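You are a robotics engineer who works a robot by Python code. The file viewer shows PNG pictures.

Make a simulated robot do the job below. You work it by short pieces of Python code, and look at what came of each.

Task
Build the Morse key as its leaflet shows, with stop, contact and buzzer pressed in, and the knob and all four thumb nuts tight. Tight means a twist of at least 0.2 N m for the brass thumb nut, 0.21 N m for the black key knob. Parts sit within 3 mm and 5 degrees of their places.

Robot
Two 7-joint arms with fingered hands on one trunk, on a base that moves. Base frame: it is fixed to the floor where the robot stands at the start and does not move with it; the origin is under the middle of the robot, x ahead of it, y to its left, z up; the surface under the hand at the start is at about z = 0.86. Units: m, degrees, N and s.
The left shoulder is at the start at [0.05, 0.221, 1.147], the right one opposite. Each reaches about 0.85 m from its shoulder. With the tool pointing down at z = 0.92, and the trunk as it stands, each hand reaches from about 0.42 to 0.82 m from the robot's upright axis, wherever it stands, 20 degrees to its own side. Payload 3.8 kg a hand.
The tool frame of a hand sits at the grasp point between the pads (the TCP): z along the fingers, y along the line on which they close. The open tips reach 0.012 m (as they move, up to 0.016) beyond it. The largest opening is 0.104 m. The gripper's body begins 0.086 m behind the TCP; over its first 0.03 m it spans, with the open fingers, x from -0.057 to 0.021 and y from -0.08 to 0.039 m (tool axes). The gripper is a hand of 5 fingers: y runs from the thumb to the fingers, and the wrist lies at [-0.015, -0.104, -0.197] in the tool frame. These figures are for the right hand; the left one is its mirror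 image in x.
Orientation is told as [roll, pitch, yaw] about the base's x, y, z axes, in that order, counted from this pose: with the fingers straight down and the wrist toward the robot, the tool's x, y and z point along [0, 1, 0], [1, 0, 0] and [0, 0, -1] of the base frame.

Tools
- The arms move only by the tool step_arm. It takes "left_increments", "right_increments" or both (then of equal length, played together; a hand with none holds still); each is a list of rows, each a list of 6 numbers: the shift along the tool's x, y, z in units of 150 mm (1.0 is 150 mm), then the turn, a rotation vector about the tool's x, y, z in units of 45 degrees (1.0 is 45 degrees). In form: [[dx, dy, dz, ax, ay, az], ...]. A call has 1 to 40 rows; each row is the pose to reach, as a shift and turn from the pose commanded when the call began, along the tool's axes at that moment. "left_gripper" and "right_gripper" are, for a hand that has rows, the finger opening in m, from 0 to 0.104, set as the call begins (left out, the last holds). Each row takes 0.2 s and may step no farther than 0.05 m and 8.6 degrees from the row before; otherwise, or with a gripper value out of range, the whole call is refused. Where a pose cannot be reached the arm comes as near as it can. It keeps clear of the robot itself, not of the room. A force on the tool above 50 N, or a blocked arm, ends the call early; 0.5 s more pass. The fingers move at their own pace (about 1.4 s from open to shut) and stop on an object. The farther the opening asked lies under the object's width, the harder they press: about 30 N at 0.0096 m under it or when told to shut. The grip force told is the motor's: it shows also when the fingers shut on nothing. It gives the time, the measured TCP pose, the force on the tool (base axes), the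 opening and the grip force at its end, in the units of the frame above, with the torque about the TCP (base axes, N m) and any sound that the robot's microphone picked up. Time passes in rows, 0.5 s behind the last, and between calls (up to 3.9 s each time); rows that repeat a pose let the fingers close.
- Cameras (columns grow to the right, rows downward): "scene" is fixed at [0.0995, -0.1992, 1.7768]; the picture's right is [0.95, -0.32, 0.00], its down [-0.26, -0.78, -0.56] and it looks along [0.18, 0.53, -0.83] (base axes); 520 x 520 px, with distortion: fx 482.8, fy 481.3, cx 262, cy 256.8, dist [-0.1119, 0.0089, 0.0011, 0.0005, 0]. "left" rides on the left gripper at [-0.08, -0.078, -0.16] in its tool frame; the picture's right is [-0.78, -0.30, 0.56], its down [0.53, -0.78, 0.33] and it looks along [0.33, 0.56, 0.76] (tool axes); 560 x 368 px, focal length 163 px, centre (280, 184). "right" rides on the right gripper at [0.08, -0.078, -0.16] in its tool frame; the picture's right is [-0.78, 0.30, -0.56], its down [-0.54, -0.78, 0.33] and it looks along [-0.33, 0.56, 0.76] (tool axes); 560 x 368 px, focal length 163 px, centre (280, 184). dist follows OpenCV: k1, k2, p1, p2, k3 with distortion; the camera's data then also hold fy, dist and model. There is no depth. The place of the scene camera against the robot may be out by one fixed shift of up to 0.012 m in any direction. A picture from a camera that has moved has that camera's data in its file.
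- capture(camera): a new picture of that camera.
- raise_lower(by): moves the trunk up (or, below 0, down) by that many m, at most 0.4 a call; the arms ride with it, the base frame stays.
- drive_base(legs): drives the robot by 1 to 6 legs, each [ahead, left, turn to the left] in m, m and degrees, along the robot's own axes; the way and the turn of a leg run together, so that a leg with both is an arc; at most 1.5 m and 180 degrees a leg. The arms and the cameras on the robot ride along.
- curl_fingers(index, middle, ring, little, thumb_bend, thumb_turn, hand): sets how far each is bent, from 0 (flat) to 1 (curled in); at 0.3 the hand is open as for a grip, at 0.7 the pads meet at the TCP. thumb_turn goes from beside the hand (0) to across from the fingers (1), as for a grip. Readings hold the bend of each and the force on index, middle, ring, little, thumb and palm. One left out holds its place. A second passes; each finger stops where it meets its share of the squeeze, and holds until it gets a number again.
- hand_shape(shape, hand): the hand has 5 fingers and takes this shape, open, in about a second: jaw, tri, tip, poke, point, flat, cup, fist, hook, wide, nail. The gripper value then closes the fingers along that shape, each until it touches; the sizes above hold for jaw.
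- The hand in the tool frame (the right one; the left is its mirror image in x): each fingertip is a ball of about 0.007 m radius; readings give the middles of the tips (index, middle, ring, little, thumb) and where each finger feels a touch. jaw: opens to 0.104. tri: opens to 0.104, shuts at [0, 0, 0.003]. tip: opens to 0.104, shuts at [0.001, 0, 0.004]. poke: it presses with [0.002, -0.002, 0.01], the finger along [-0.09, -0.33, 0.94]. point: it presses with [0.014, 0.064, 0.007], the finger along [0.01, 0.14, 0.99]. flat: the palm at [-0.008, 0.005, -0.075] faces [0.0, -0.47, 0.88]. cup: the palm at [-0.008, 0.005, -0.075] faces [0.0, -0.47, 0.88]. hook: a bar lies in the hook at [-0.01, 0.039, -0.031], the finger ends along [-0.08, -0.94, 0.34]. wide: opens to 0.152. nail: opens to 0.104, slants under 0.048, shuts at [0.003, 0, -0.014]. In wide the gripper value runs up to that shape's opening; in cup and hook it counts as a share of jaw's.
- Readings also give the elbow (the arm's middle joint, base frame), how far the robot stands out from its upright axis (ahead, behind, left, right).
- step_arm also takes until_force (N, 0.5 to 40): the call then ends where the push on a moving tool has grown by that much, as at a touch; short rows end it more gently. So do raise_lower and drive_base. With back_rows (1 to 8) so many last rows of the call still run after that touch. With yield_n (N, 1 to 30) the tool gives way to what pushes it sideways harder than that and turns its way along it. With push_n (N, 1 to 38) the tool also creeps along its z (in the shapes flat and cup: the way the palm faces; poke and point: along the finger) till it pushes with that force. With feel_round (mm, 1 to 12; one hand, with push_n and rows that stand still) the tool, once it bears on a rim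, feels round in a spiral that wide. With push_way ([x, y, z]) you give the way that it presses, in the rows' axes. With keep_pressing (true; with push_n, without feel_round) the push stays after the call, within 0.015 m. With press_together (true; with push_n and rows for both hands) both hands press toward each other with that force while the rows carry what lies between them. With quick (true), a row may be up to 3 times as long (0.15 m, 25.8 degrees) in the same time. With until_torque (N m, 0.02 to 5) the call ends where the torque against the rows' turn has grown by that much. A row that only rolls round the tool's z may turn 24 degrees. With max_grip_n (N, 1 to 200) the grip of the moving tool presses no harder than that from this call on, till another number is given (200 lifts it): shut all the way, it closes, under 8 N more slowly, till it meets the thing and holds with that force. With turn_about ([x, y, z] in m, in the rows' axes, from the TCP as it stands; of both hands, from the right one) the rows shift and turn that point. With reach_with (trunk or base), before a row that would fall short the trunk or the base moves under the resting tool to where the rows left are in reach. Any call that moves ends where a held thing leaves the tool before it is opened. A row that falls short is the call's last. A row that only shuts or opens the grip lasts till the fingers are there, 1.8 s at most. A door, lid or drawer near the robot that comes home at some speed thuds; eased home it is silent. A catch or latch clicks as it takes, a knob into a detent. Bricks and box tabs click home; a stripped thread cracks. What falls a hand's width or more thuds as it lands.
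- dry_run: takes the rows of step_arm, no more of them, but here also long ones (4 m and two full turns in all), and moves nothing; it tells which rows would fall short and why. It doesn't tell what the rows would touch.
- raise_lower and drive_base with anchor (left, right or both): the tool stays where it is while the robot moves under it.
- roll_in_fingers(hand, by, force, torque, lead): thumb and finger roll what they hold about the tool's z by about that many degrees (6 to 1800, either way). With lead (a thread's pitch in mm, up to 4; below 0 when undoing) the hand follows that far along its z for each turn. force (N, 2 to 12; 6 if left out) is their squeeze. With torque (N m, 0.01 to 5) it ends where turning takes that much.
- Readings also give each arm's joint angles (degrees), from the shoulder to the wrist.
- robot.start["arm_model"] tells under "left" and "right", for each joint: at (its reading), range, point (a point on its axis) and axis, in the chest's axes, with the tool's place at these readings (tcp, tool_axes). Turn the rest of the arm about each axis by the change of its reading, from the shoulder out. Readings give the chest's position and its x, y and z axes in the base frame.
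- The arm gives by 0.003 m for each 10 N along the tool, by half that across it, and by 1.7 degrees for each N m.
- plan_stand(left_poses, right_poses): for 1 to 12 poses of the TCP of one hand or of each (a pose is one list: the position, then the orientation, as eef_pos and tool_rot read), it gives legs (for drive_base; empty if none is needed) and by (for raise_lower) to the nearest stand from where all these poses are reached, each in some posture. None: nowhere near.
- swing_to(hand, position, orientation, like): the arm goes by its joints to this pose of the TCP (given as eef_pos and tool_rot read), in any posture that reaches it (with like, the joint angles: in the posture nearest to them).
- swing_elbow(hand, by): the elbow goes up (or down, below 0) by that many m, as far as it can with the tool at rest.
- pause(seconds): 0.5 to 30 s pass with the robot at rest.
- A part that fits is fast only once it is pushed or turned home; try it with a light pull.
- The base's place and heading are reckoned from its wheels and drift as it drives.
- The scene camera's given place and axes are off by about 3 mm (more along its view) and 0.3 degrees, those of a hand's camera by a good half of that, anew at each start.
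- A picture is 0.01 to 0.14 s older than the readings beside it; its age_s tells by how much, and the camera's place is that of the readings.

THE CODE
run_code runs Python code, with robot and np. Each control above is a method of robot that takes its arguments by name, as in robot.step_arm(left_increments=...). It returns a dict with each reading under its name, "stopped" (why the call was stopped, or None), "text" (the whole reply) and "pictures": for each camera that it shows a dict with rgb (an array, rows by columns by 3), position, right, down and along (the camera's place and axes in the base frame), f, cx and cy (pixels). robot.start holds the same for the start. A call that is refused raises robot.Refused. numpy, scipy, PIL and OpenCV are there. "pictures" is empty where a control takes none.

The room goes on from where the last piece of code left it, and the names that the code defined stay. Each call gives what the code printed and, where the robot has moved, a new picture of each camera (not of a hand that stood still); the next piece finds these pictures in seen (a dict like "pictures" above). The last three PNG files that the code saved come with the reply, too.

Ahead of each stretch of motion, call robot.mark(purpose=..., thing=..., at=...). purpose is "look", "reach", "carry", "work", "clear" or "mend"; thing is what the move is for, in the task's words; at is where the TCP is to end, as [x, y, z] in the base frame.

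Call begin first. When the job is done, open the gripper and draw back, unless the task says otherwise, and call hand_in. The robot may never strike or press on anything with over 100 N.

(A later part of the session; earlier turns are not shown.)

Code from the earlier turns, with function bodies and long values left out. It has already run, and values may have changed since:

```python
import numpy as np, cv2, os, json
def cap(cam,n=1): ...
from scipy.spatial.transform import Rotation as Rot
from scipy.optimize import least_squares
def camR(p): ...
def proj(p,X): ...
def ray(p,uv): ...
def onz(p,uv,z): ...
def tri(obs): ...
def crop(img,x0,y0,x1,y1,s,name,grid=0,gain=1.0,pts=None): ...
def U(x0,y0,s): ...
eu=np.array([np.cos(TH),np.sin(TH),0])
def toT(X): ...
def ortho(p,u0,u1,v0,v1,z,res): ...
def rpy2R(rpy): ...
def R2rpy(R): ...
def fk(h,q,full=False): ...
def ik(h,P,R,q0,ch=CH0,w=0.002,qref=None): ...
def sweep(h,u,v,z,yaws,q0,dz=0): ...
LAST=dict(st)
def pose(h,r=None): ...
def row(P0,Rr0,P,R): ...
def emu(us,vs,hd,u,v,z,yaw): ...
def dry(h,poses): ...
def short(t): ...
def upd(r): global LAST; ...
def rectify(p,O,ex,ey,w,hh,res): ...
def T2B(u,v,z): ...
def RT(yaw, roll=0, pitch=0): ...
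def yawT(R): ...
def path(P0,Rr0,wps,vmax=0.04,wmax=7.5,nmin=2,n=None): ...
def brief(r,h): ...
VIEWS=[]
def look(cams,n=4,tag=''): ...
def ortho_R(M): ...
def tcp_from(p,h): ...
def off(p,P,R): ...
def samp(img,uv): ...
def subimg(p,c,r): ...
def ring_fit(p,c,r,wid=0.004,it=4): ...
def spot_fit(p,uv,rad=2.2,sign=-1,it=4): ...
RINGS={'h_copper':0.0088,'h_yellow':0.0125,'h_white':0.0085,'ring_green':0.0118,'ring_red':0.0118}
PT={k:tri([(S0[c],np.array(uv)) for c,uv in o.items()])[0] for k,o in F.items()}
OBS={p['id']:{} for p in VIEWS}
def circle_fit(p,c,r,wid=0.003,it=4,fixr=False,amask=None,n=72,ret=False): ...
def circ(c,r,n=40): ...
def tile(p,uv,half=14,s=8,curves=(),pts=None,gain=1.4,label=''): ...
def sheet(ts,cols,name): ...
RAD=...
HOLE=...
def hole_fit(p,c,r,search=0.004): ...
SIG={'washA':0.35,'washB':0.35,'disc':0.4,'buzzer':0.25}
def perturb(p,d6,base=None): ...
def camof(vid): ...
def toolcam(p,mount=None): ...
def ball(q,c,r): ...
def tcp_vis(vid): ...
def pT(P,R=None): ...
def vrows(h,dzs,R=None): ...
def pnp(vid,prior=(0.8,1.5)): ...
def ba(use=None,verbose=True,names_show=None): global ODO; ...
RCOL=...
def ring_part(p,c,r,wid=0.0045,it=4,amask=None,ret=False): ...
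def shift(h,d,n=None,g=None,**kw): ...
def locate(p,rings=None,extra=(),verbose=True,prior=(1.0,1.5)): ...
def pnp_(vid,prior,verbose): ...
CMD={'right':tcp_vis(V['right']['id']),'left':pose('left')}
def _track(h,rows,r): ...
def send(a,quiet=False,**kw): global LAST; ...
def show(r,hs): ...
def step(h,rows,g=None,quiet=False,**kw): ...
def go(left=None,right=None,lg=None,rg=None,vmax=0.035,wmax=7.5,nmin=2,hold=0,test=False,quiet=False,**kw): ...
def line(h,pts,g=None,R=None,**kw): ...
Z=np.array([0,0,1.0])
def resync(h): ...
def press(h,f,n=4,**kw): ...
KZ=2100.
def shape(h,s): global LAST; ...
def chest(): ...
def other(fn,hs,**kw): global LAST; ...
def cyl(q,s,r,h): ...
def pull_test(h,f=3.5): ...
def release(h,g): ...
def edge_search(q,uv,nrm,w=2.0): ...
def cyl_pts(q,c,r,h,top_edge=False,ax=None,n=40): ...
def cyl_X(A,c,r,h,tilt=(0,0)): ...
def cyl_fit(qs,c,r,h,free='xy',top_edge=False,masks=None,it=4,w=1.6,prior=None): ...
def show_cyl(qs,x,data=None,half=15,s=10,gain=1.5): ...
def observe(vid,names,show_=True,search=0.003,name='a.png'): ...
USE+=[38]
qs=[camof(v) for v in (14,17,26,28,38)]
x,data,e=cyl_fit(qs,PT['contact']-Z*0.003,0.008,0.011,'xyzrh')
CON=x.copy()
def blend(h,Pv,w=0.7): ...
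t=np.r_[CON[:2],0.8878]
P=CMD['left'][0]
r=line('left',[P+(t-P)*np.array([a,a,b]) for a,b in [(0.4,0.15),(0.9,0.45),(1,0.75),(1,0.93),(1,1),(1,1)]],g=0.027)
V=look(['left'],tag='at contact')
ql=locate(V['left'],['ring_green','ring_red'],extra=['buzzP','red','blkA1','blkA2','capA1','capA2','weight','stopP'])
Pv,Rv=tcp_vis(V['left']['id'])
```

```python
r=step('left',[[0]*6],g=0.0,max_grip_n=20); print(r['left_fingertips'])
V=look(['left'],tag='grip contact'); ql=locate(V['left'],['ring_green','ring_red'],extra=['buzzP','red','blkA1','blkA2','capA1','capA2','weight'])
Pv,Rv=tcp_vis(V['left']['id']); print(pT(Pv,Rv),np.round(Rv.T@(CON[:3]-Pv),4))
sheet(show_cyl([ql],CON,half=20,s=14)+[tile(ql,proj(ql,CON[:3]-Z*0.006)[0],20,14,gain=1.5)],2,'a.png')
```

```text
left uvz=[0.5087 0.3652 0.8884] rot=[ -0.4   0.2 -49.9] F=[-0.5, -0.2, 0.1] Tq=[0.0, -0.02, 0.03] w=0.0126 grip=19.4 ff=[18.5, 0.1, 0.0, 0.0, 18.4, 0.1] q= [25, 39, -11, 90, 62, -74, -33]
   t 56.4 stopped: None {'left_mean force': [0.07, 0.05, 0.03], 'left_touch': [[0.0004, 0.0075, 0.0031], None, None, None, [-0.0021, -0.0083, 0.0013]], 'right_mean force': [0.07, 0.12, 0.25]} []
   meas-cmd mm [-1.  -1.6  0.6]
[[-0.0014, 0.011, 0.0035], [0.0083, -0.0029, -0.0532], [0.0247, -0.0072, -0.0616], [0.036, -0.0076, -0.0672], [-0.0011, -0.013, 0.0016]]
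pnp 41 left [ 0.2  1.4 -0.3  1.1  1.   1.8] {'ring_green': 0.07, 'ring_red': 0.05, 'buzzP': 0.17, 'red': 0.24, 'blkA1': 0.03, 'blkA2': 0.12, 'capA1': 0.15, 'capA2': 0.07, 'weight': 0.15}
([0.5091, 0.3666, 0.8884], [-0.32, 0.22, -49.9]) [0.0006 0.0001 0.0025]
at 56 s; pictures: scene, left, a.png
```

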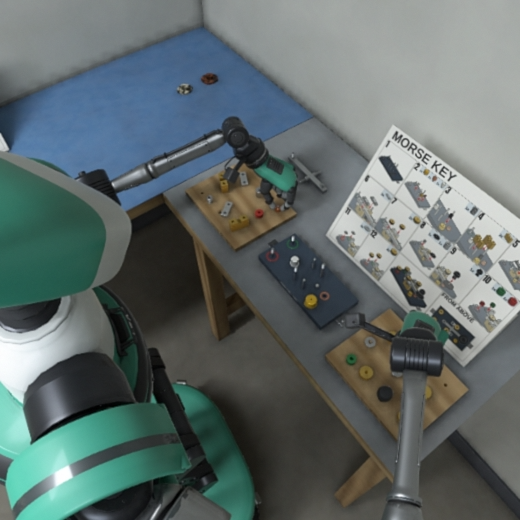

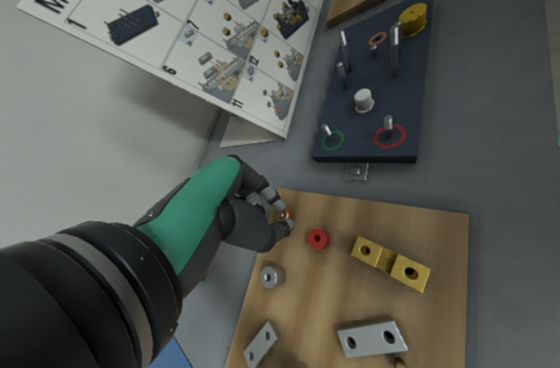

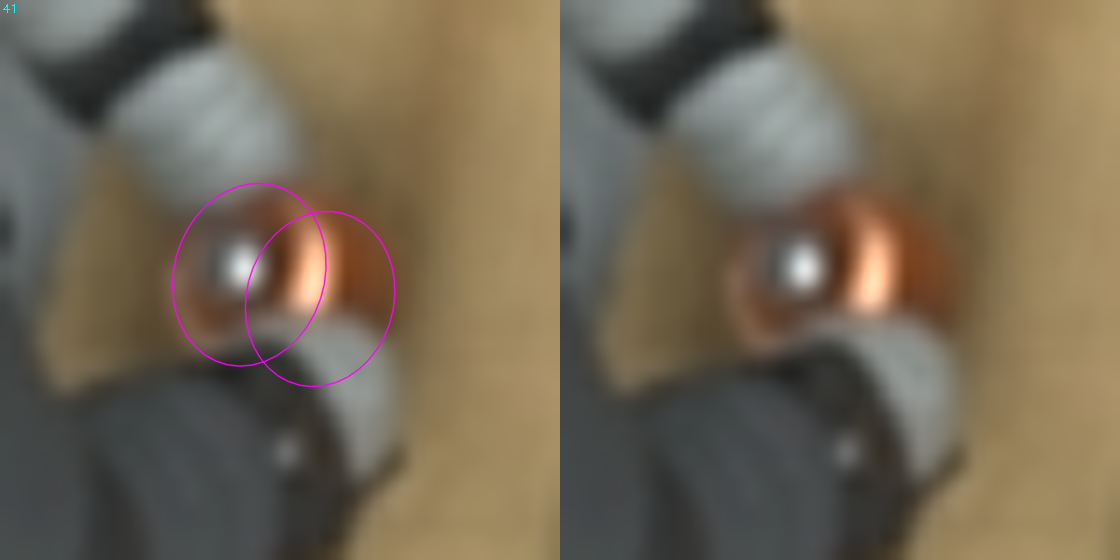

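```python
HC=Rv.T@(CON[:3]-Pv); GV=V['left']['id']; blend('left',Pv)
Rg=CMD['left'][1]; end=PT['h_copper']+Z*0.0115-Rv@HC
robot.mark(purpose='carry',thing='contact',at=end.tolist())
P0=CMD['left'][0]
r=line('left',[P0+Z*0.004,P0+Z*0.011,P0+Z*0.02])
if r['stopped'] is None and r['left_width']>0.004:
    P0=CMD['left'][0]; hov=end+Z*0.016
    wp=[(P0+Z*0.07,Rg),(hov+Z*0.07,Rg),(hov+Z*0.03,Rg),(hov,Rg)]
    go(left=wp,test=True)
    r=go(left=wp,hold=2,vmax=0.03)
    print('elbow',pT(np.array(LAST['left_elbow'])))
    V=look(['left','right'],tag='contact over hole')
    ql=locate(V['left'],['h_copper'],extra=['buzzP','nutA','nutB','washA','washB','green']); qr=locate(V['right'],['h_copper','ring_red'],extra=['buzzP','nutA','nutB','nutD','washA'])
    Pv,Rv=tcp_vis(V['left']['id']); s=Pv+Rv@HC; print(pT(Pv,Rv),pT(s),pT(PT['h_copper']))
    x=np.r_[s,CON[3:]]
    sheet(show_cyl([ql,qr],x,half=20,s=11)+[tile(q,proj(q,s-Z*0.006)[0],20,11,gain=1.5) for q in (ql,qr)],2,'a.png')
```

```text
left uvz=[0.508  0.3658 0.9066] rot=[ -0.4   0.2 -49.9] F=[-0.1, 0.9, 0.7] Tq=[0.02, 0.03, -0.01] w=0.0125 grip=19.6 ff=[18.4, 0.0, 0.0, 0.0, 18.4, 0.0] q= [26, 40, -10, 92, 62, -76, -32]
   t 57.4 stopped: None {'left_touch': [[-0.0005, 0.0079, 0.0031], None, None, None, [-0.0006, -0.0085, 0.0017]]} []
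   meas-cmd mm [-1.4 -0.9 -1.6]
13 rows: ['every row is in reach']
left uvz=[0.4431 0.1151 0.9085] rot=[ -0.2  -0.2 -50. ] F=[-1.0, 1.0, 0.4] Tq=[-0.05, -0.01, 0.02] w=0.0125 grip=19.5 ff=[18.4, 0.1, 0.0, 0.0, 18.3, 0.1] q= [33, 20, -36, 103, 36, -76, 0]
   t 60.9 stopped: None {'left_mean force': [-0.17, 0.01, -0.23], 'left_touch': [[-0.0009, 0.008, 0.0028], None, None, None, [-0.001, -0.0084, 0.0018]], 'right_mean force': [-0.11, -0.05, -0.06]} []
   meas-cmd mm [-0.3 -0.3 -0.1]
elbow [0.1713, 0.4313, 0.9953]
pnp 42 left [ 1.   1.3 -0.2  0.7  0.9  0.4] {'h_copper': 0.02, 'buzzP': 0.02, 'nutA': 0.06, 'nutB': 0.36, 'washA': 0.31, 'washB': 0.28, 'green': 0.03}
pnp 43 right [-0.  -0.2  0.8 -0.5 -0.9 -0.9] {'h_copper': 0.08, 'ring_red': 0.09, 'buzzP': 0.06, 'nutA': 0.09, 'nutB': 0.03, 'nutD': 0.09, 'washA': 0.15}
([0.4429, 0.116, 0.9084], [-0.16, -0.14, -49.93]) [0.4435, 0.1163, 0.9059] [0.4439, 0.1158, 0.8786]
at 61 s; pictures: scene, left, a.png
```

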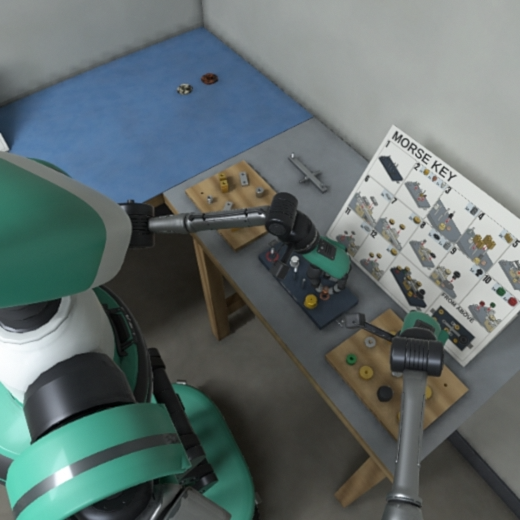

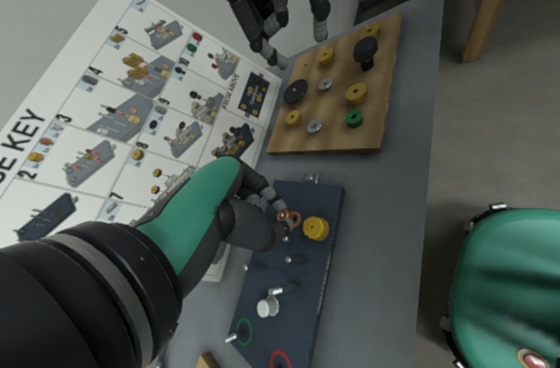

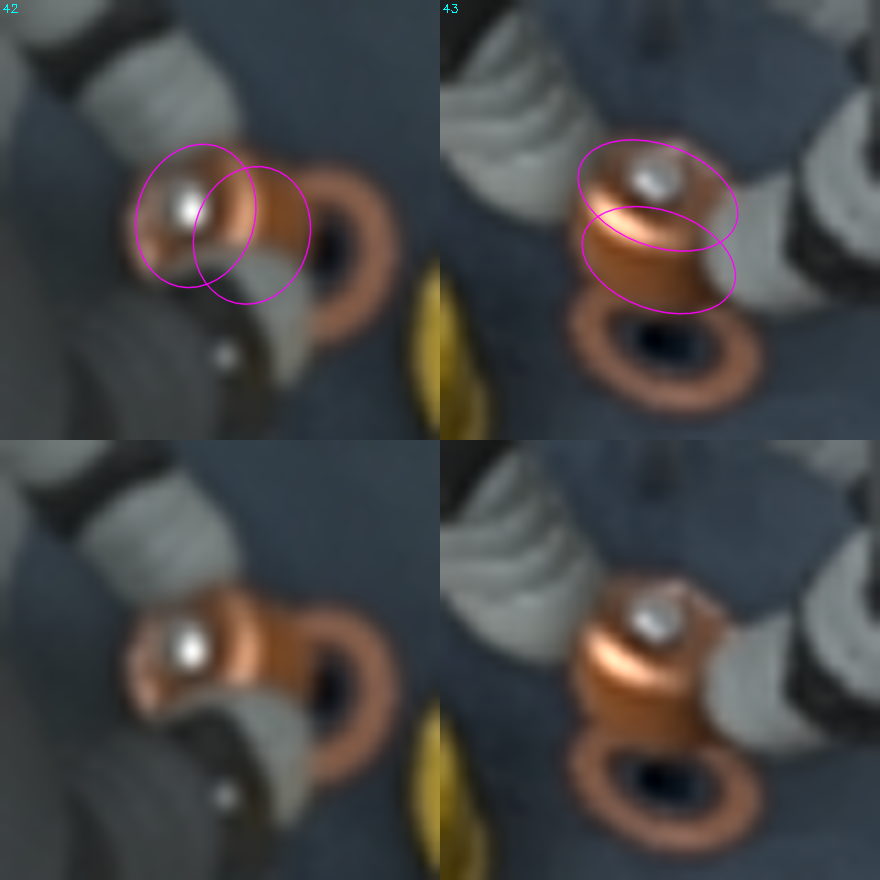

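```python
CMD['left']=(Pv,CMD['left'][1])
P=Pv+np.r_[(PT['h_copper']-s)[:2],0]
r=line('left',[P-Z*(0.003*i) for i in range(1,4)]+[P-Z*(0.009+0.002*i) for i in range(1,5)],until_force=3.5)
V=look(['left','right'],tag='contact touch')
ql=locate(V['left'],[],extra=['buzzP','nutA','nutB','washA','washB','green']); qr=locate(V['right'],['ring_red'],extra=['buzzP','nutA','nutB','nutD','washA'])
Pv,Rv=tcp_vis(V['left']['id']); s=Pv+Rv@HC; print(pT(Pv,Rv),pT(s),pT(PT['h_copper']))
x=np.r_[s,CON[3:]]
sheet(show_cyl([ql,qr],x,half=20,s=11)+[tile(q,proj(q,s-Z*0.006)[0],20,11,gain=1.5) for q in (ql,qr)],2,'a.png')
```

```text
left uvz=[0.4443 0.1155 0.8994] rot=[ -0.2  -0.1 -50. ] F=[-0.8, 0.1, -0.1] Tq=[-0.02, 0.0, -0.04] w=0.0125 grip=19.6 ff=[18.0, 0.0, 0.0, 0.0, 18.5, 0.0] q= [33, 20, -36, 102, 35, -75, -1]
   t 62.5 stopped: stopped in row 5 (left hand): the force on the tool changed by as much as was asked; the commanded pose now lies on the row's line, as far along as the tool got {'left_touch': [[-0.001, 0.0084, 0.0038], None, None, None, [-0.0004, -0.0075, 0.0023]]} []
   meas-cmd mm [1. 0. 0.]
pnp 44 left [ 0.2  1.  -0.9  0.3  1.7  0.8] {'buzzP': 0.05, 'nutA': 0.03, 'nutB': 0.07, 'washA': 0.18, 'washB': 0.54, 'green': 0.25}
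pnp 45 right [-0.1 -0.4  0.8 -0.8 -0.7 -0.9] {'ring_red': 0.03, 'buzzP': 0.09, 'nutA': 0.05, 'nutB': 0.12, 'nutD': 0.07, 'washA': 0.06}
([0.4444, 0.1152, 0.8994], [-0.15, -0.1, -49.93]) [0.445, 0.1155, 0.8969] [0.4439, 0.1158, 0.8786]
at 62 s; pictures: scene, left, a.png
```

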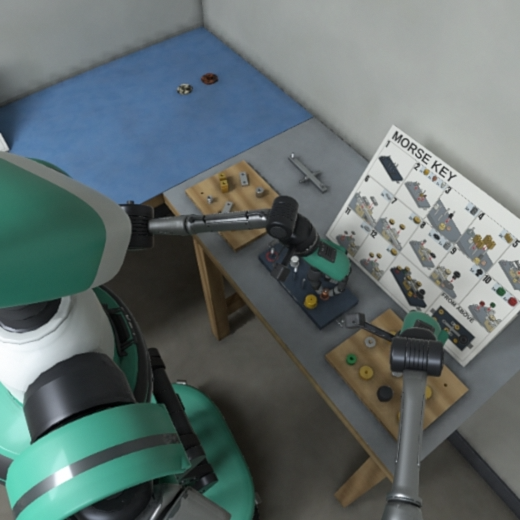

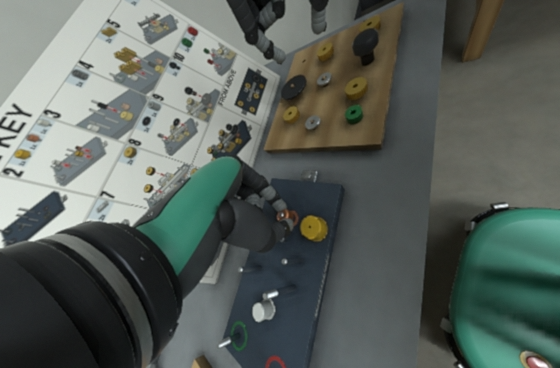

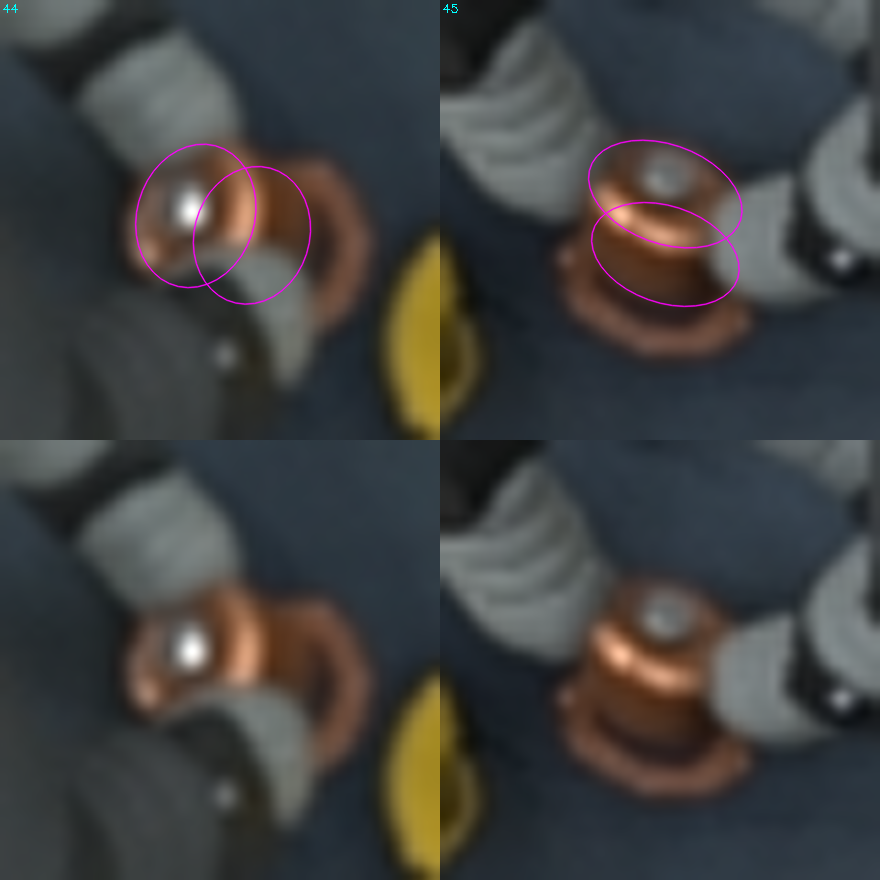

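```python
robot.mark(purpose='work',thing='contact',at=(CMD['left'][0]-Z*0.007).tolist())
R=CMD['left'][1]; rw=list(np.r_[R.T@(-0.0006*eu)/0.15,0,0,0])
r=step('left',[rw]*5,push_n=15); CMD['left']=(np.r_[CMD['left'][0][:2],pose('left')[0][2]-r['left_wrist_force'][2]/KZ],R)
V=look(['left','right'],tag='contact pressed')
ql=locate(V['left'],[],extra=['buzzP','nutA','nutB','washA','washB','green']); qr=locate(V['right'],['ring_red'],extra=['buzzP','nutA','nutB','nutD','washA'])
Pv,Rv=tcp_vis(V['left']['id']); s=Pv+Rv@HC; print(pT(Pv,Rv),pT(s),pT(PT['h_copper']))
x=np.r_[PT['h_copper']+Z*0.0115,CON[3:]]
sheet(show_cyl([ql,qr],x,half=20,s=11)+[tile(q,proj(q,s-Z*0.006)[0],20,11,gain=1.5) for q in (ql,qr)],2,'a.png')
```

```text
left uvz=[0.4445 0.1147 0.8899] rot=[ -0.1  -0.6 -49.8] F=[-3.3, 0.8, 13.9] Tq=[0.0, 0.06, 0.0] w=0.0129 grip=19.6 ff=[18.8, 0.0, 0.0, 0.1, 22.3, 0.0] q= [32, 20, -36, 101, 35, -73, -1]
   t 63.6 stopped: None {'left_mean force': [-1.36, 0.66, 8.98], 'left_touch': [[-0.0009, 0.0067, 0.0033], None, None, None, [-0.0011, -0.0092, 0.0026]], 'right_mean force': [0.19, 0.04, 0.01], 'heard': 'snap'} []
   meas-cmd mm [ 1.8 -0.8 -9.5]
pnp 46 left [ 1.   1.3 -0.1  0.8  0.8 -0.5] {'buzzP': 0.1, 'nutA': 0.01, 'nutB': 0.19, 'washA': 0.34, 'washB': 0.13, 'green': 0.22}
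pnp 47 right [ 0.5 -0.1  1.1 -1.4  0.5  0.8] {'ring_red': 0.02, 'buzzP': 0.13, 'nutA': 0.04, 'nutB': 0.03, 'nutD': 0.01, 'washA': 0.15}
([0.4442, 0.1152, 0.8907], [-0.07, -0.56, -49.85]) [0.4448, 0.1155, 0.8882] [0.4439, 0.1158, 0.8786]
at 64 s; pictures: scene, left, a.png
```

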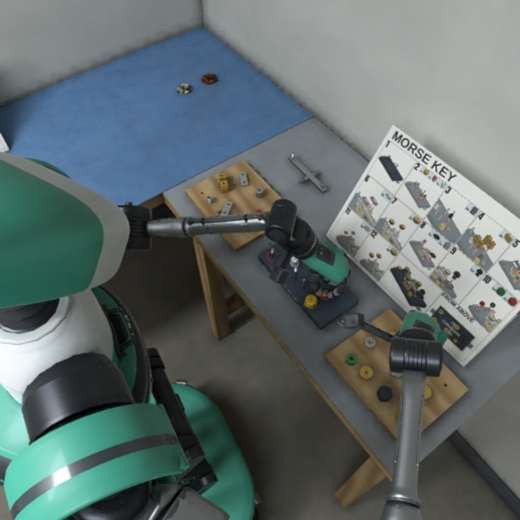

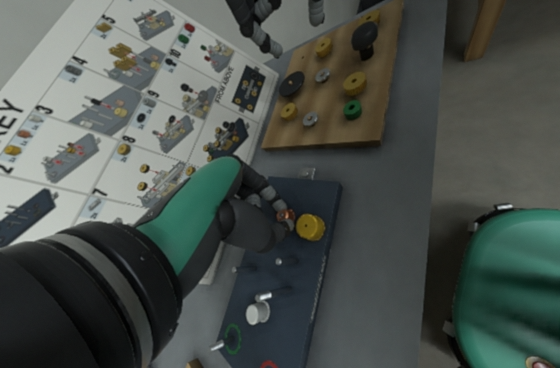

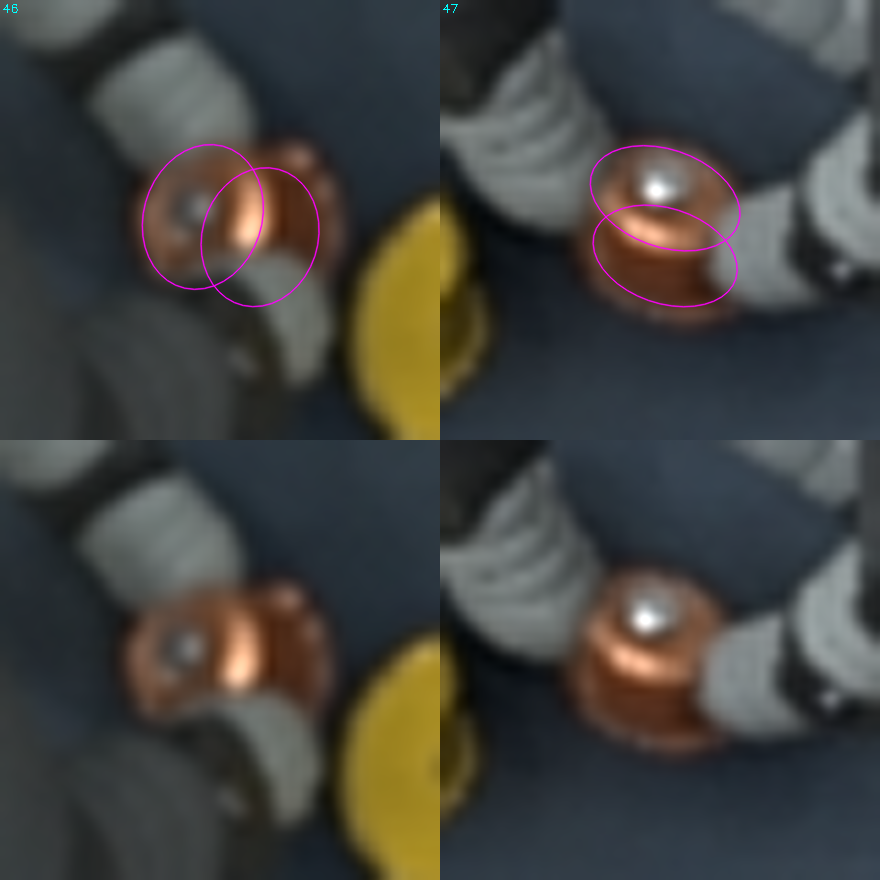

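```python
def pull_test(h,f=3.2,k=1600.):
    F=LAST[h+'_wrist_force'][2]; d=(F+f)/k; P=CMD[h][0].copy(); z0=pose(h)[0][2]
    r=line(h,[P+Z*d*0.45,P+Z*d*0.85,P+Z*d,P+Z*d,P+Z*d])
    Fm=r[h+'_wrist_force'][2]; print('pull',Fm,'rose mm',round((pose(h)[0][2]-z0)*1000,1))
    return Fm
Fm=pull_test('left')
crop(VIEWS[47]['rgb'],40,0,260,150,6,'a.png',10,1.7)
crop(VIEWS[42]['rgb'],215,0,345,80,9,'b.png',10,1.7)
qs=[camof(v) for v in (26,28,29,3,16)]
x,data,e=cyl_fit(qs,np.r_[PT['spring'][:2],0.893],0.0058,0.018,'xyzrh',prior=[.004,.004,.005,.001,.005,1,1],it=6); print(pT(x[:3]),x[3:5],e)
SPR=x.copy()
sheet(show_cyl(qs,x,data),3,'c.png')
```

```text
left uvz=[0.4437 0.1158 0.8915] rot=[ -0.2   0.1 -50. ] F=[-1.8, 0.3, -1.5] Tq=[-0.02, -0.03, 0.01] w=0.0109 grip=20.2 ff=[16.5, 0.0, 0.0, 0.1, 18.3, 0.0] q= [32, 20, -36, 101, 35, -74, -1]
   t 64.8 stopped: None {'left_mean force': [-2.02, -0.31, -1.96], 'left_touch': [[-0.0014, 0.0071, 0.0036], None, None, None, [-0.0009, -0.0097, 0.0024]], 'right_mean force': [-0.16, 0.1, 0.18]} []
   meas-cmd mm [ 1.   0.3 -2.5]
pull -1.5 rose mm 1.6
[0.3916, 0.4855, 0.8969] [0.00218224 0.02866493] 0.25383945103829453
at 65 s; pictures: scene, a.png, b.png, c.png
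```

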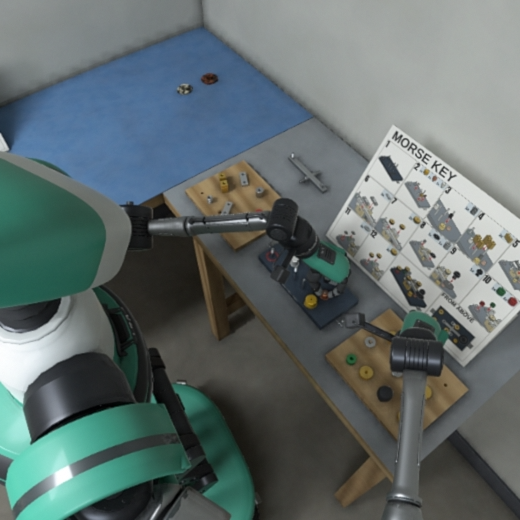

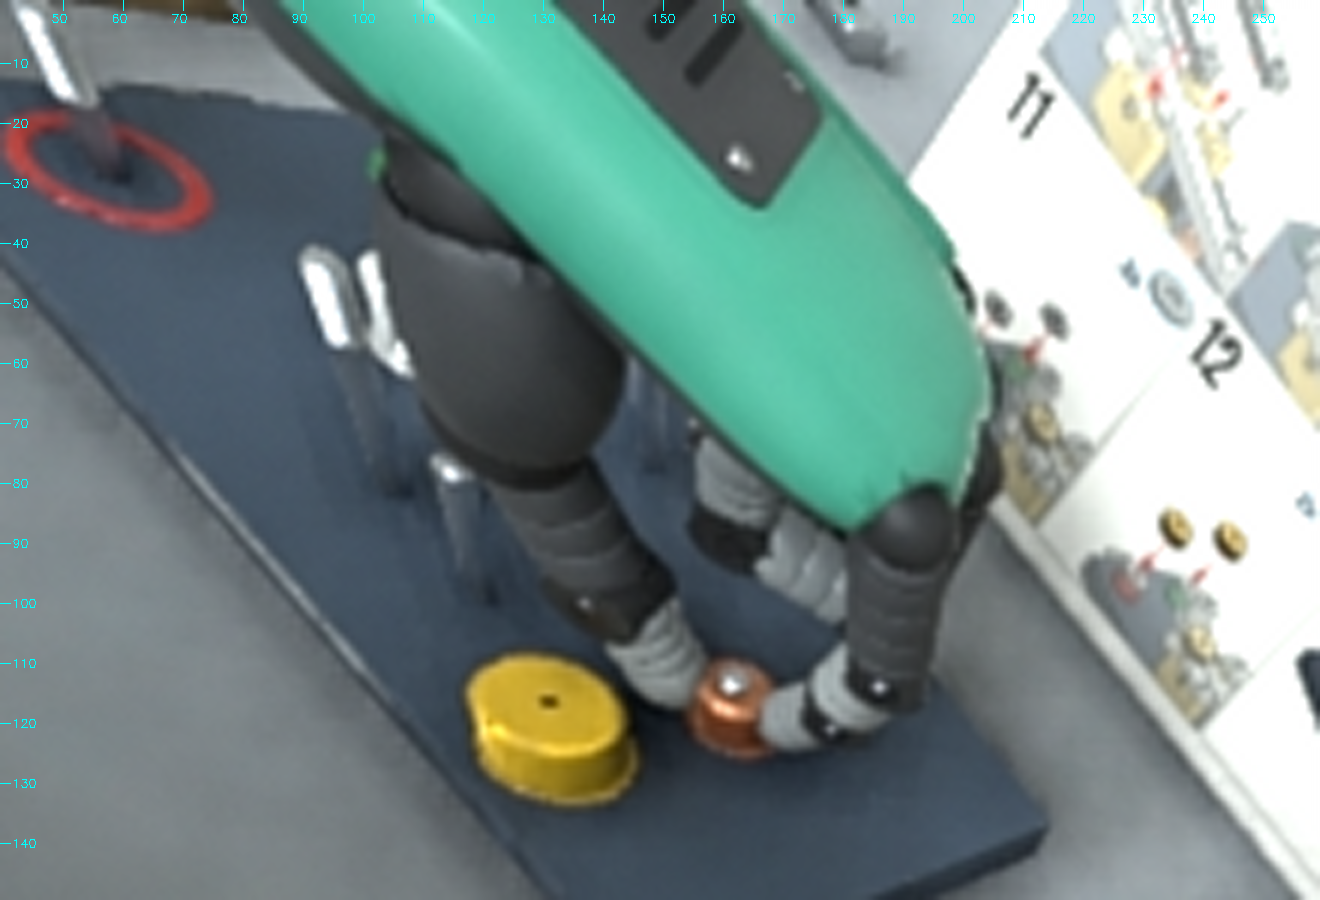

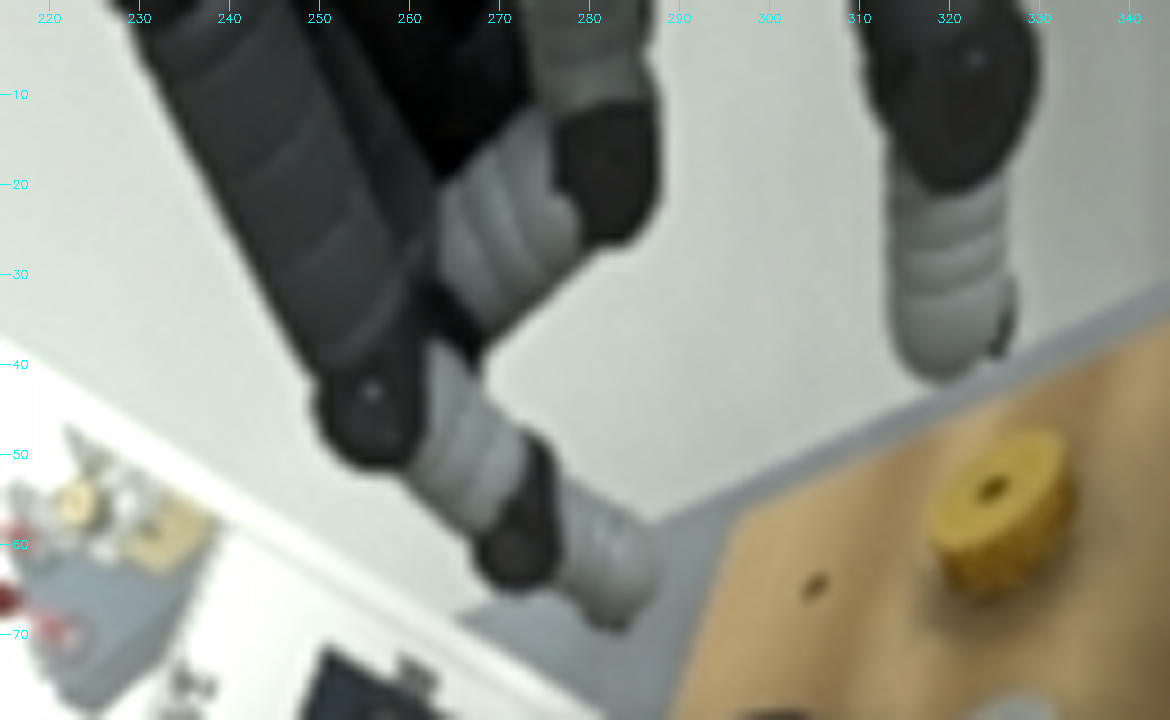

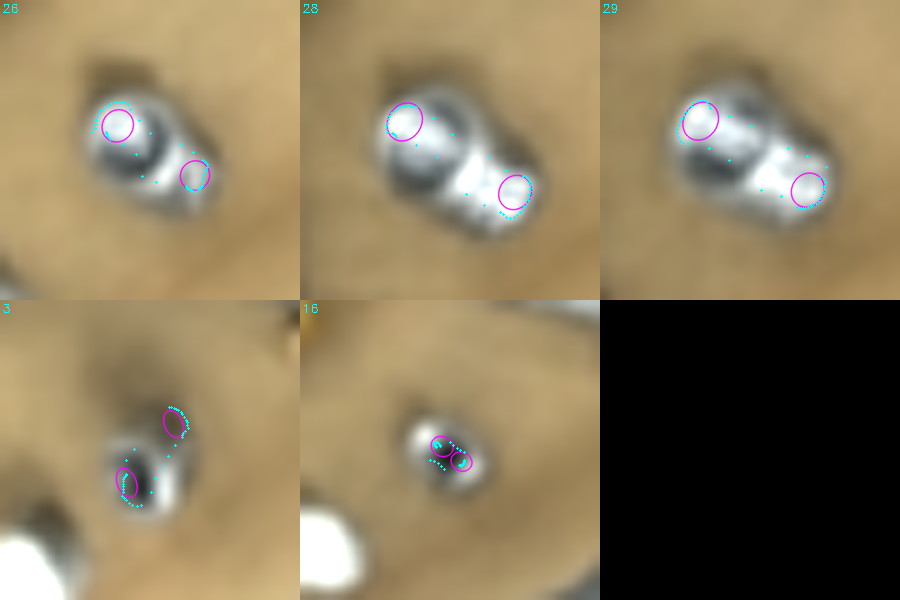

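```python
def chroma(q,kind='wood'):
    p=dict(q); a=q['rgb'].astype(np.float32); s=a.sum(2)+30
    c=(a[...,0]-a[...,2])/s*400
    p['rgb']=np.repeat(c[...,None],3,2); return p
qs=[camof(v) for v in (26,28,29,3,16)]
x,data,e=cyl_fit([chroma(q) for q in qs],np.r_[PT['spring'][:2],0.893],0.006,0.018,'xyzrh',prior=[.004,.004,.005,.001,.005,1,1],it=6,w=2.0); print(pT(x[:3]),x[3:5],e)
SPR=x.copy(); sheet(show_cyl(qs,x,data),3,'c.png')
def in_tool(q,uv,Pv,Rv,xp):
    o=Rv.T@(q['position']-Pv); d=Rv.T@ray(q,uv)[0]; t=(xp-o[0])/d[0]; return np.round(o+t*d,4)
q=camof(47); Pv,Rv=tcp_vis(46); a=U(40,0,6)
for n,uv,xp in [('idx MCP',a(900,530),0),('idx PIP',a(890,685),0),('idx DIP',a(835,718),0),('thumb IP',a(605,590),0),('thumb MP',a(530,440),0),('mid DIP',a(725,535),0.01),('mid PIP~',a(860,610),0.012),('mid tip',a(735,460),0.009)]:
    print(n,in_tool(q,uv,Pv,Rv,xp))
q=camof(42); Pv,Rv=tcp_vis(43); a=U(215,0,9)
for n,uv,xp in [('idx PIP',a(370,412),0),('idx DIP',a(518,548),0),('idx tip',a(615,565),0),('thumb IP',a(955,100),0),('thumb tip',a(945,325),0),('mid DIP',a(608,180),-0.01),('mid PIP',a(440,315),-0.012)]:
    print('R',n,in_tool(q,uv,Pv,Rv,xp))
print(VIEWS[43]['tips'])
# posts: tops from the pictures
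a0=U(25,115,5.5); a14=U(120,110,5.5); a23=U(60,10,6); a6=U(400,50,7)
PO={'postFL':{0:a0(745,291),14:a14(754,222),23:a23(509,271),6:a6(468,395)},'postNR':{0:a0(692,497),14:a14(748,447),23:a23(315,404),6:a6(813,395)},
'postFR':{0:a0(845,332),14:a14(876,263),23:a23(590,318),6:a6(596,273)},'postNL':{0:a0(569,414),14:a14(674,337),23:a23(180,193),6:a6(720,436)},
'pin_spring':{0:a0(819,476),14:a14(801,438),23:a23(527,543),6:a6(706,376)},'termG':{0:a0(469,102),6:a6(190,597),38:U(240,90,4.2)(385,205)},'termR':{0:a0(220,246),14:a14(287,137),6:a6(389,706),38:U(240,90,4.2)(622,187)}}
for k,o in PO.items():
    X,res=tri([(camof(v),np.array(uv)) for v,uv in o.items()]); PT[k]=X; print(k,pT(X),np.round(res,1).tolist())
print({k:pT(PT[k]) for k in RINGS})
```

```text
[0.3908, 0.4856, 0.8932] [0.00632553 0.01700341] 0.200845883455621
idx MCP [ 0.      0.027  -0.0664]
idx PIP [-0.      0.0297 -0.0228]
idx DIP [ 0.      0.0196 -0.0037]
thumb IP [ 0.     -0.0236 -0.0151]
thumb MP [ 0.     -0.0317 -0.0463]
mid DIP [ 0.01   -0.0051 -0.0344]
mid PIP~ [ 0.012   0.0199 -0.0284]
mid tip [ 0.009  -0.0028 -0.0552]
R idx PIP [ 0.      0.0431 -0.0309]
R idx DIP [ 0.      0.0365 -0.0062]
R idx tip [-0.      0.0262  0.0038]
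R thumb IP [ 0.     -0.0335 -0.0149]
R thumb tip [ 0.     -0.0246  0.0047]
R mid DIP [-0.01    0.0055 -0.029 ]
R mid PIP [-0.012   0.0319 -0.0298]
[[-0.0003  0.0241  0.004 ]
 [-0.0075 -0.0029 -0.0472]
 [-0.0252 -0.0077 -0.0558]
 [-0.036  -0.0083 -0.0618]
 [ 0.0002 -0.026   0.0033]]
postFL [0.4699, 0.1859, 0.9125] [[0.0, 0.0], [0.3, -0.3], [-0.4, 0.3], [-0.1, 0.0]]
postNR [0.4181, 0.158, 0.9124] [[-0.3, 0.0], [0.3, -0.0], [-0.1, 0.2], [-0.3, 0.0]]
postFR [0.4699, 0.1579, 0.9281] [[-0.4, 0.0], [0.1, 0.3], [0.2, -0.0], [-0.2, -0.1]]
postNL [0.4182, 0.186, 0.9288] [[-0.0, -0.3], [-0.0, 0.2], [0.0, 0.1], [0.1, -0.1]]
pin_spring [0.444, 0.1419, 0.8871] [[0.0, 0.2], [0.0, -0.1], [-0.1, -0.0], [-0.1, -0.0]]
termG [0.4731, 0.2635, 0.9077] [[-0.1, 0.2], [-0.0, 0.0], [-0.2, -0.1]]
termR [0.4154, 0.2637, 0.9075] [[-0.5, -0.1], [0.6, 0.2], [-0.0, 0.2], [-0.2, -0.2]]
{'h_copper': [0.4439, 0.1158, 0.8786], 'h_yellow': [0.4088, 0.1198, 0.8785], 'h_white': [0.4441, 0.2199, 0.8785], 'ring_green': [0.4732, 0.2638, 0.8786], 'ring_red': [0.4152, 0.2639, 0.8786]}
at 65 s; pictures: c.png
```

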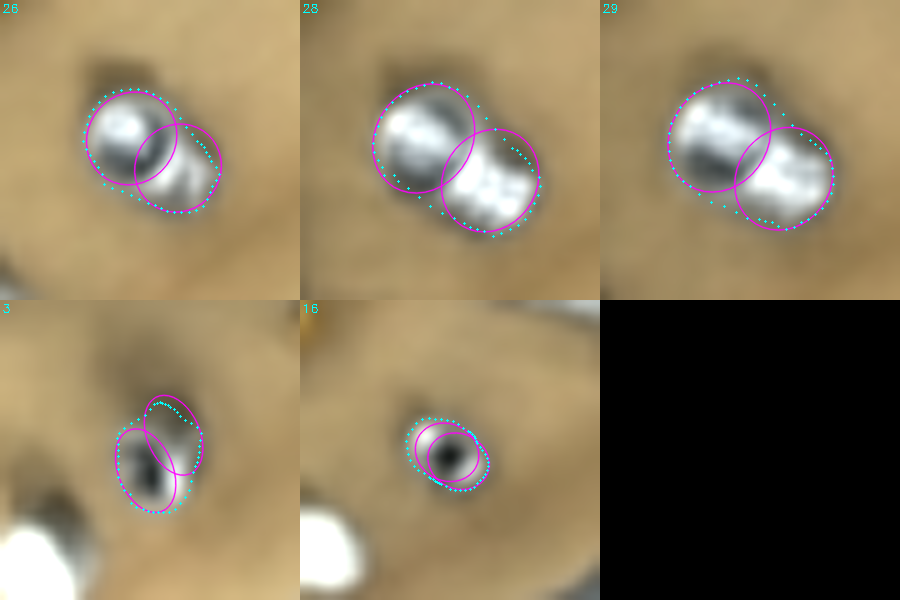

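```python
def hand_pts(h,w):
    """spheres (x,y,z,r) of the pinch shape in the tool frame; w is the gap between the tips"""
    sx=1 if h=='left' else -1; t=(w/2+0.007-0.012)/(0.0255-0.012)
    L=lambda a,b:np.array(a)+t*(np.array(b)-np.array(a)) if t<=1 else np.array(b)+(t-1)*(np.array(b)-np.array(a))*np.array([1,0.8,0.3,1])
    yt=w/2+0.007
    chains=[[np.array([0,yt,0.004,0.0075]),L([0,0.0205,-0.004,0.007],[0,0.0365,-0.0062,0.007]),L([0,0.0305,-0.023,0.008],[0,0.043,-0.031,0.008]),np.array([0.004,0.028,-0.066,0.012])],
            [np.array([0,-yt,0.0035,0.008]),L([0,-0.023,-0.015,0.009],[0,-0.0335,-0.015,0.009]),L([0,-0.031,-0.046,0.011],[0,-0.038,-0.046,0.011]),np.array([0,-0.036,-0.075,0.016])]]
    for x,dz in [(0.012,0),(0.028,-0.006),(0.042,-0.016)]:
        chains.append([np.array([x-0.003,-0.004,-0.05+dz,0.007]),np.array([x-0.002,0.0,-0.031+dz,0.0075]),np.array([x,0.028,-0.029+dz,0.008]),np.array([x+0.004,0.028,-0.07+dz,0.01])])
    S=[];N=[]
    for n,c in zip(['index','thumb','middle','ring','little'],chains):
        for a,b in zip(c[:-1],c[1:]):
            for s in np.linspace(0,1,7): S.append(a+s*(b-a)); N.append(n)
    S=np.array(S); S[:,0]*=sx
    return S,N
ZP=0.8786; UC=0.444; VP=0.172
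OBST={'FL':('c',UC+.026,VP+.014,.0025,ZP,ZP+.034),'NR':('c',UC-.026,VP-.014,.0025,ZP,ZP+.034),'FR':('c',UC+.026,VP-.014,.0027,ZP,ZP+.050),'NL':('c',UC-.026,VP+.014,.0027,ZP,ZP+.050),
 'tG':('c',0.4732,0.2638,.0027,ZP,ZP+.029),'tR':('c',0.4152,0.2638,.0027,ZP,ZP+.029),'buzzer':('c',0.4088,0.1198,.012,ZP,ZP+.016),'contact':('c',UC,0.1158,.008,ZP,ZP+.0125),'stop':('c',UC,0.22,.008,ZP,ZP+.016)}
def sdist(X,o):
    if o[0]=='c':
        dr=np.hypot(X[:,0]-o[1],X[:,1]-o[2])-o[3]; dz=np.maximum(X[:,2]-o[5],o[4]-X[:,2]); D=np.c_[dr,dz]
    else:
        _,u,v,hu,hv,z0,z1,ang=o; c,s=np.cos(np.radians(ang)),np.sin(np.radians(ang)); du,dv=X[:,0]-u,X[:,1]-v
        D=np.c_[abs(c*du+s*dv)-hu,abs(-s*du+c*dv)-hv,np.maximum(X[:,2]-z1,z0-X[:,2])]
    return np.linalg.norm(np.maximum(D,0),axis=1)+np.minimum(D.max(1),0)
def clear(h,uvz,yaw,w,obst=None,skip=(),roll=0,pitch=0):
    S,N=hand_pts(h,w); X=np.array(uvz)+S[:,:3]@rpy2R([roll,pitch,yaw]).T; out=[]
    for k,o in (obst or OBST).items():
        if k in skip: continue
        d=sdist(X,o)-S[:,3]; i=d.argmin(); out.append((round(float(d[i])*1000,1),k,N[i]))
    return sorted(out)[:3]
for z in (0.895,0.898):
    for y in range(-180,61,15): print(z,y,clear('left',[UC,0.142,z],y,0.018))
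```

```text
0.895 -180 [(3.7, 'FR', 'thumb'), (6.3, 'NR', 'index'), (6.3, 'buzzer', 'index')]
0.895 -165 [(-4.0, 'FR', 'thumb'), (1.7, 'buzzer', 'index'), (11.4, 'contact', 'index')]
0.895 -150 [(-11.4, 'FR', 'thumb'), (-0.3, 'buzzer', 'index'), (7.4, 'contact', 'index')]
0.895 -135 [(-5.6, 'FR', 'thumb'), (0.8, 'buzzer', 'index'), (3.2, 'contact', 'index')]
0.895 -120 [(-1.2, 'contact', 'index'), (2.1, 'FR', 'thumb'), (4.7, 'buzzer', 'index')]
0.895 -105 [(-4.7, 'contact', 'index'), (9.5, 'FR', 'thumb'), (10.4, 'buzzer', 'index')]
0.895 -90 [(-5.9, 'contact', 'index'), (6.2, 'FR', 'ring'), (15.4, 'NR', 'thumb')]
0.895 -75 [(-4.7, 'contact', 'index'), (-0.1, 'FR', 'ring'), (9.8, 'NR', 'thumb')]
0.895 -60 [(-3.6, 'FR', 'ring'), (-1.2, 'contact', 'index'), (3.0, 'NR', 'thumb')]
0.895 -45 [(-4.7, 'FR', 'ring'), (-3.7, 'NR', 'thumb'), (3.2, 'contact', 'index')]
0.895 -30 [(-7.0, 'NR', 'thumb'), (-5.4, 'FR', 'ring'), (7.4, 'contact', 'index')]
0.895 -15 [(-4.2, 'FR', 'ring'), (-2.4, 'NR', 'thumb'), (11.4, 'contact', 'index')]
0.895 0 [(-6.2, 'FR', 'middle'), (4.5, 'NR', 'thumb'), (7.1, 'buzzer', 'thumb')]
0.895 15 [(-7.2, 'FR', 'middle'), (3.6, 'buzzer', 'thumb'), (10.9, 'contact', 'thumb')]
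0.895 30 [(-9.3, 'FR', 'index'), (2.1, 'buzzer', 'thumb'), (6.9, 'contact', 'thumb')]
0.895 45 [(-3.1, 'FR', 'index'), (2.7, 'contact', 'thumb'), (2.9, 'buzzer', 'thumb')]
0.895 60 [(-1.3, 'contact', 'thumb'), (3.5, 'NL', 'little'), (4.5, 'FR', 'index')]
0.898 -180 [(3.7, 'FR', 'thumb'), (6.3, 'NR', 'index'), (7.5, 'buzzer', 'index')]
0.898 -165 [(-4.0, 'FR', 'thumb'), (3.5, 'buzzer', 'index'), (11.7, 'contact', 'index')]
0.898 -150 [(-10.1, 'FR', 'thumb'), (1.8, 'buzzer', 'index'), (7.7, 'contact', 'index')]
0.898 -135 [(-5.6, 'FR', 'thumb'), (2.7, 'buzzer', 'index'), (3.6, 'contact', 'index')]
0.898 -120 [(-0.2, 'contact', 'index'), (2.1, 'FR', 'thumb'), (6.1, 'buzzer', 'index')]
0.898 -105 [(-2.9, 'contact', 'index'), (9.5, 'FR', 'thumb'), (11.1, 'buzzer', 'index')]
0.898 -90 [(-3.9, 'contact', 'index'), (7.3, 'FR', 'ring'), (15.4, 'NR', 'thumb')]
0.898 -75 [(-2.9, 'contact', 'index'), (1.7, 'FR', 'ring'), (9.8, 'NR', 'thumb')]
0.898 -60 [(-0.8, 'FR', 'ring'), (-0.2, 'contact', 'index'), (3.0, 'NR', 'thumb')]
0.898 -45 [(-3.6, 'NR', 'thumb'), (-1.8, 'FR', 'ring'), (3.6, 'contact', 'index')]
0.898 -30 [(-7.0, 'NR', 'thumb'), (-2.6, 'FR', 'ring'), (7.7, 'contact', 'index')]
0.898 -15 [(-2.2, 'FR', 'ring'), (-2.2, 'NR', 'thumb'), (11.7, 'contact', 'index')]
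0.898 0 [(-6.2, 'FR', 'middle'), (4.5, 'NR', 'thumb'), (8.1, 'buzzer', 'thumb')]
0.898 15 [(-7.2, 'FR', 'middle'), (5.0, 'buzzer', 'thumb'), (11.1, 'NR', 'thumb')]
0.898 30 [(-9.3, 'FR', 'index'), (3.6, 'buzzer', 'thumb'), (7.3, 'contact', 'thumb')]
0.898 45 [(-3.1, 'FR', 'index'), (3.2, 'contact', 'thumb'), (4.3, 'buzzer', 'thumb')]
0.898 60 [(-0.5, 'contact', 'thumb'), (4.5, 'FR', 'index'), (6.4, 'NL', 'little')]
at 65 s; pictures: none, as the robot has not moved
```

```python
for roll in (15,25,35):
    for y in (-15,-5,5,15): print(roll,y,clear('left',[UC,0.142,0.895],y,0.019,roll=roll))
print(clear('left',[UC,0.142,0.902],-110,0.015),clear('left',[UC,0.142,0.899],-110,0.009))
TRAY={'blkB':('b',0.4445,0.5095,0.024,0.008,0.875,0.902,68),'capA':('b',0.408,0.4385,0.022,0.008,0.875,0.8825,37),'blkA':('b',0.4034,0.380,0.024,0.008,0.875,0.9025,-11)}
print(clear('left',[0.3908,0.4856,0.8915],-5,0.024,TRAY,roll=25))
def dry2(h,ps):
    t=robot.dry_run(**{h+'_increments':[row(*CMD[h],P,R) for P,R in ps]})['text']; return [l for l in t.split('\n') if 'fingertips' not in l]
print(dry2('left',[(T2B(0.444,0.116,0.96),RT(-50)),(T2B(0.39,0.486,0.95),RT(-5,25)),(T2B(0.39,0.486,0.89),RT(-5,25)),(T2B(0.39,0.486,0.96),RT(-5,25)),(T2B(0.444,0.142,0.96),RT(-5,25)),(T2B(0.444,0.142,0.893),RT(-5,25))]))
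```

```text
15 -15 [(0.2, 'FR', 'ring'), (1.3, 'NR', 'thumb'), (10.3, 'buzzer', 'thumb')]
15 -5 [(-0.5, 'FR', 'ring'), (5.2, 'NR', 'thumb'), (7.1, 'buzzer', 'thumb')]
15 5 [(-1.1, 'FR', 'middle'), (4.4, 'buzzer', 'thumb'), (8.5, 'NR', 'thumb')]
15 15 [(-5.9, 'FR', 'middle'), (2.5, 'buzzer', 'thumb'), (11.2, 'NR', 'thumb')]
25 -15 [(2.6, 'NR', 'thumb'), (6.0, 'FR', 'ring'), (8.8, 'buzzer', 'thumb')]
25 -5 [(3.5, 'FR', 'ring'), (5.6, 'NR', 'thumb'), (5.7, 'buzzer', 'thumb')]
25 5 [(2.0, 'FR', 'ring'), (3.4, 'buzzer', 'thumb'), (8.0, 'NR', 'thumb')]
25 15 [(-0.5, 'FR', 'middle'), (1.9, 'buzzer', 'thumb'), (10.7, 'NR', 'thumb')]
35 -15 [(3.1, 'NR', 'thumb'), (6.9, 'buzzer', 'thumb'), (10.2, 'FR', 'index')]
35 -5 [(4.2, 'buzzer', 'thumb'), (5.4, 'NR', 'thumb'), (7.6, 'FR', 'index')]
35 5 [(2.2, 'buzzer', 'thumb'), (5.1, 'FR', 'index'), (7.6, 'NR', 'thumb')]
35 15 [(1.1, 'buzzer', 'thumb'), (1.9, 'FR', 'index'), (10.2, 'NR', 'thumb')]
[(1.3, 'contact', 'index'), (6.9, 'FR', 'thumb'), (11.4, 'buzzer', 'index')] [(1.1, 'contact', 'index'), (6.5, 'FR', 'thumb'), (11.5, 'buzzer', 'index')]
[(5.8, 'blkB', 'index'), (19.6, 'capA', 'index'), (74.3, 'blkA', 'thumb')]
['every row is in reach']
at 65 s; pictures: scene
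```

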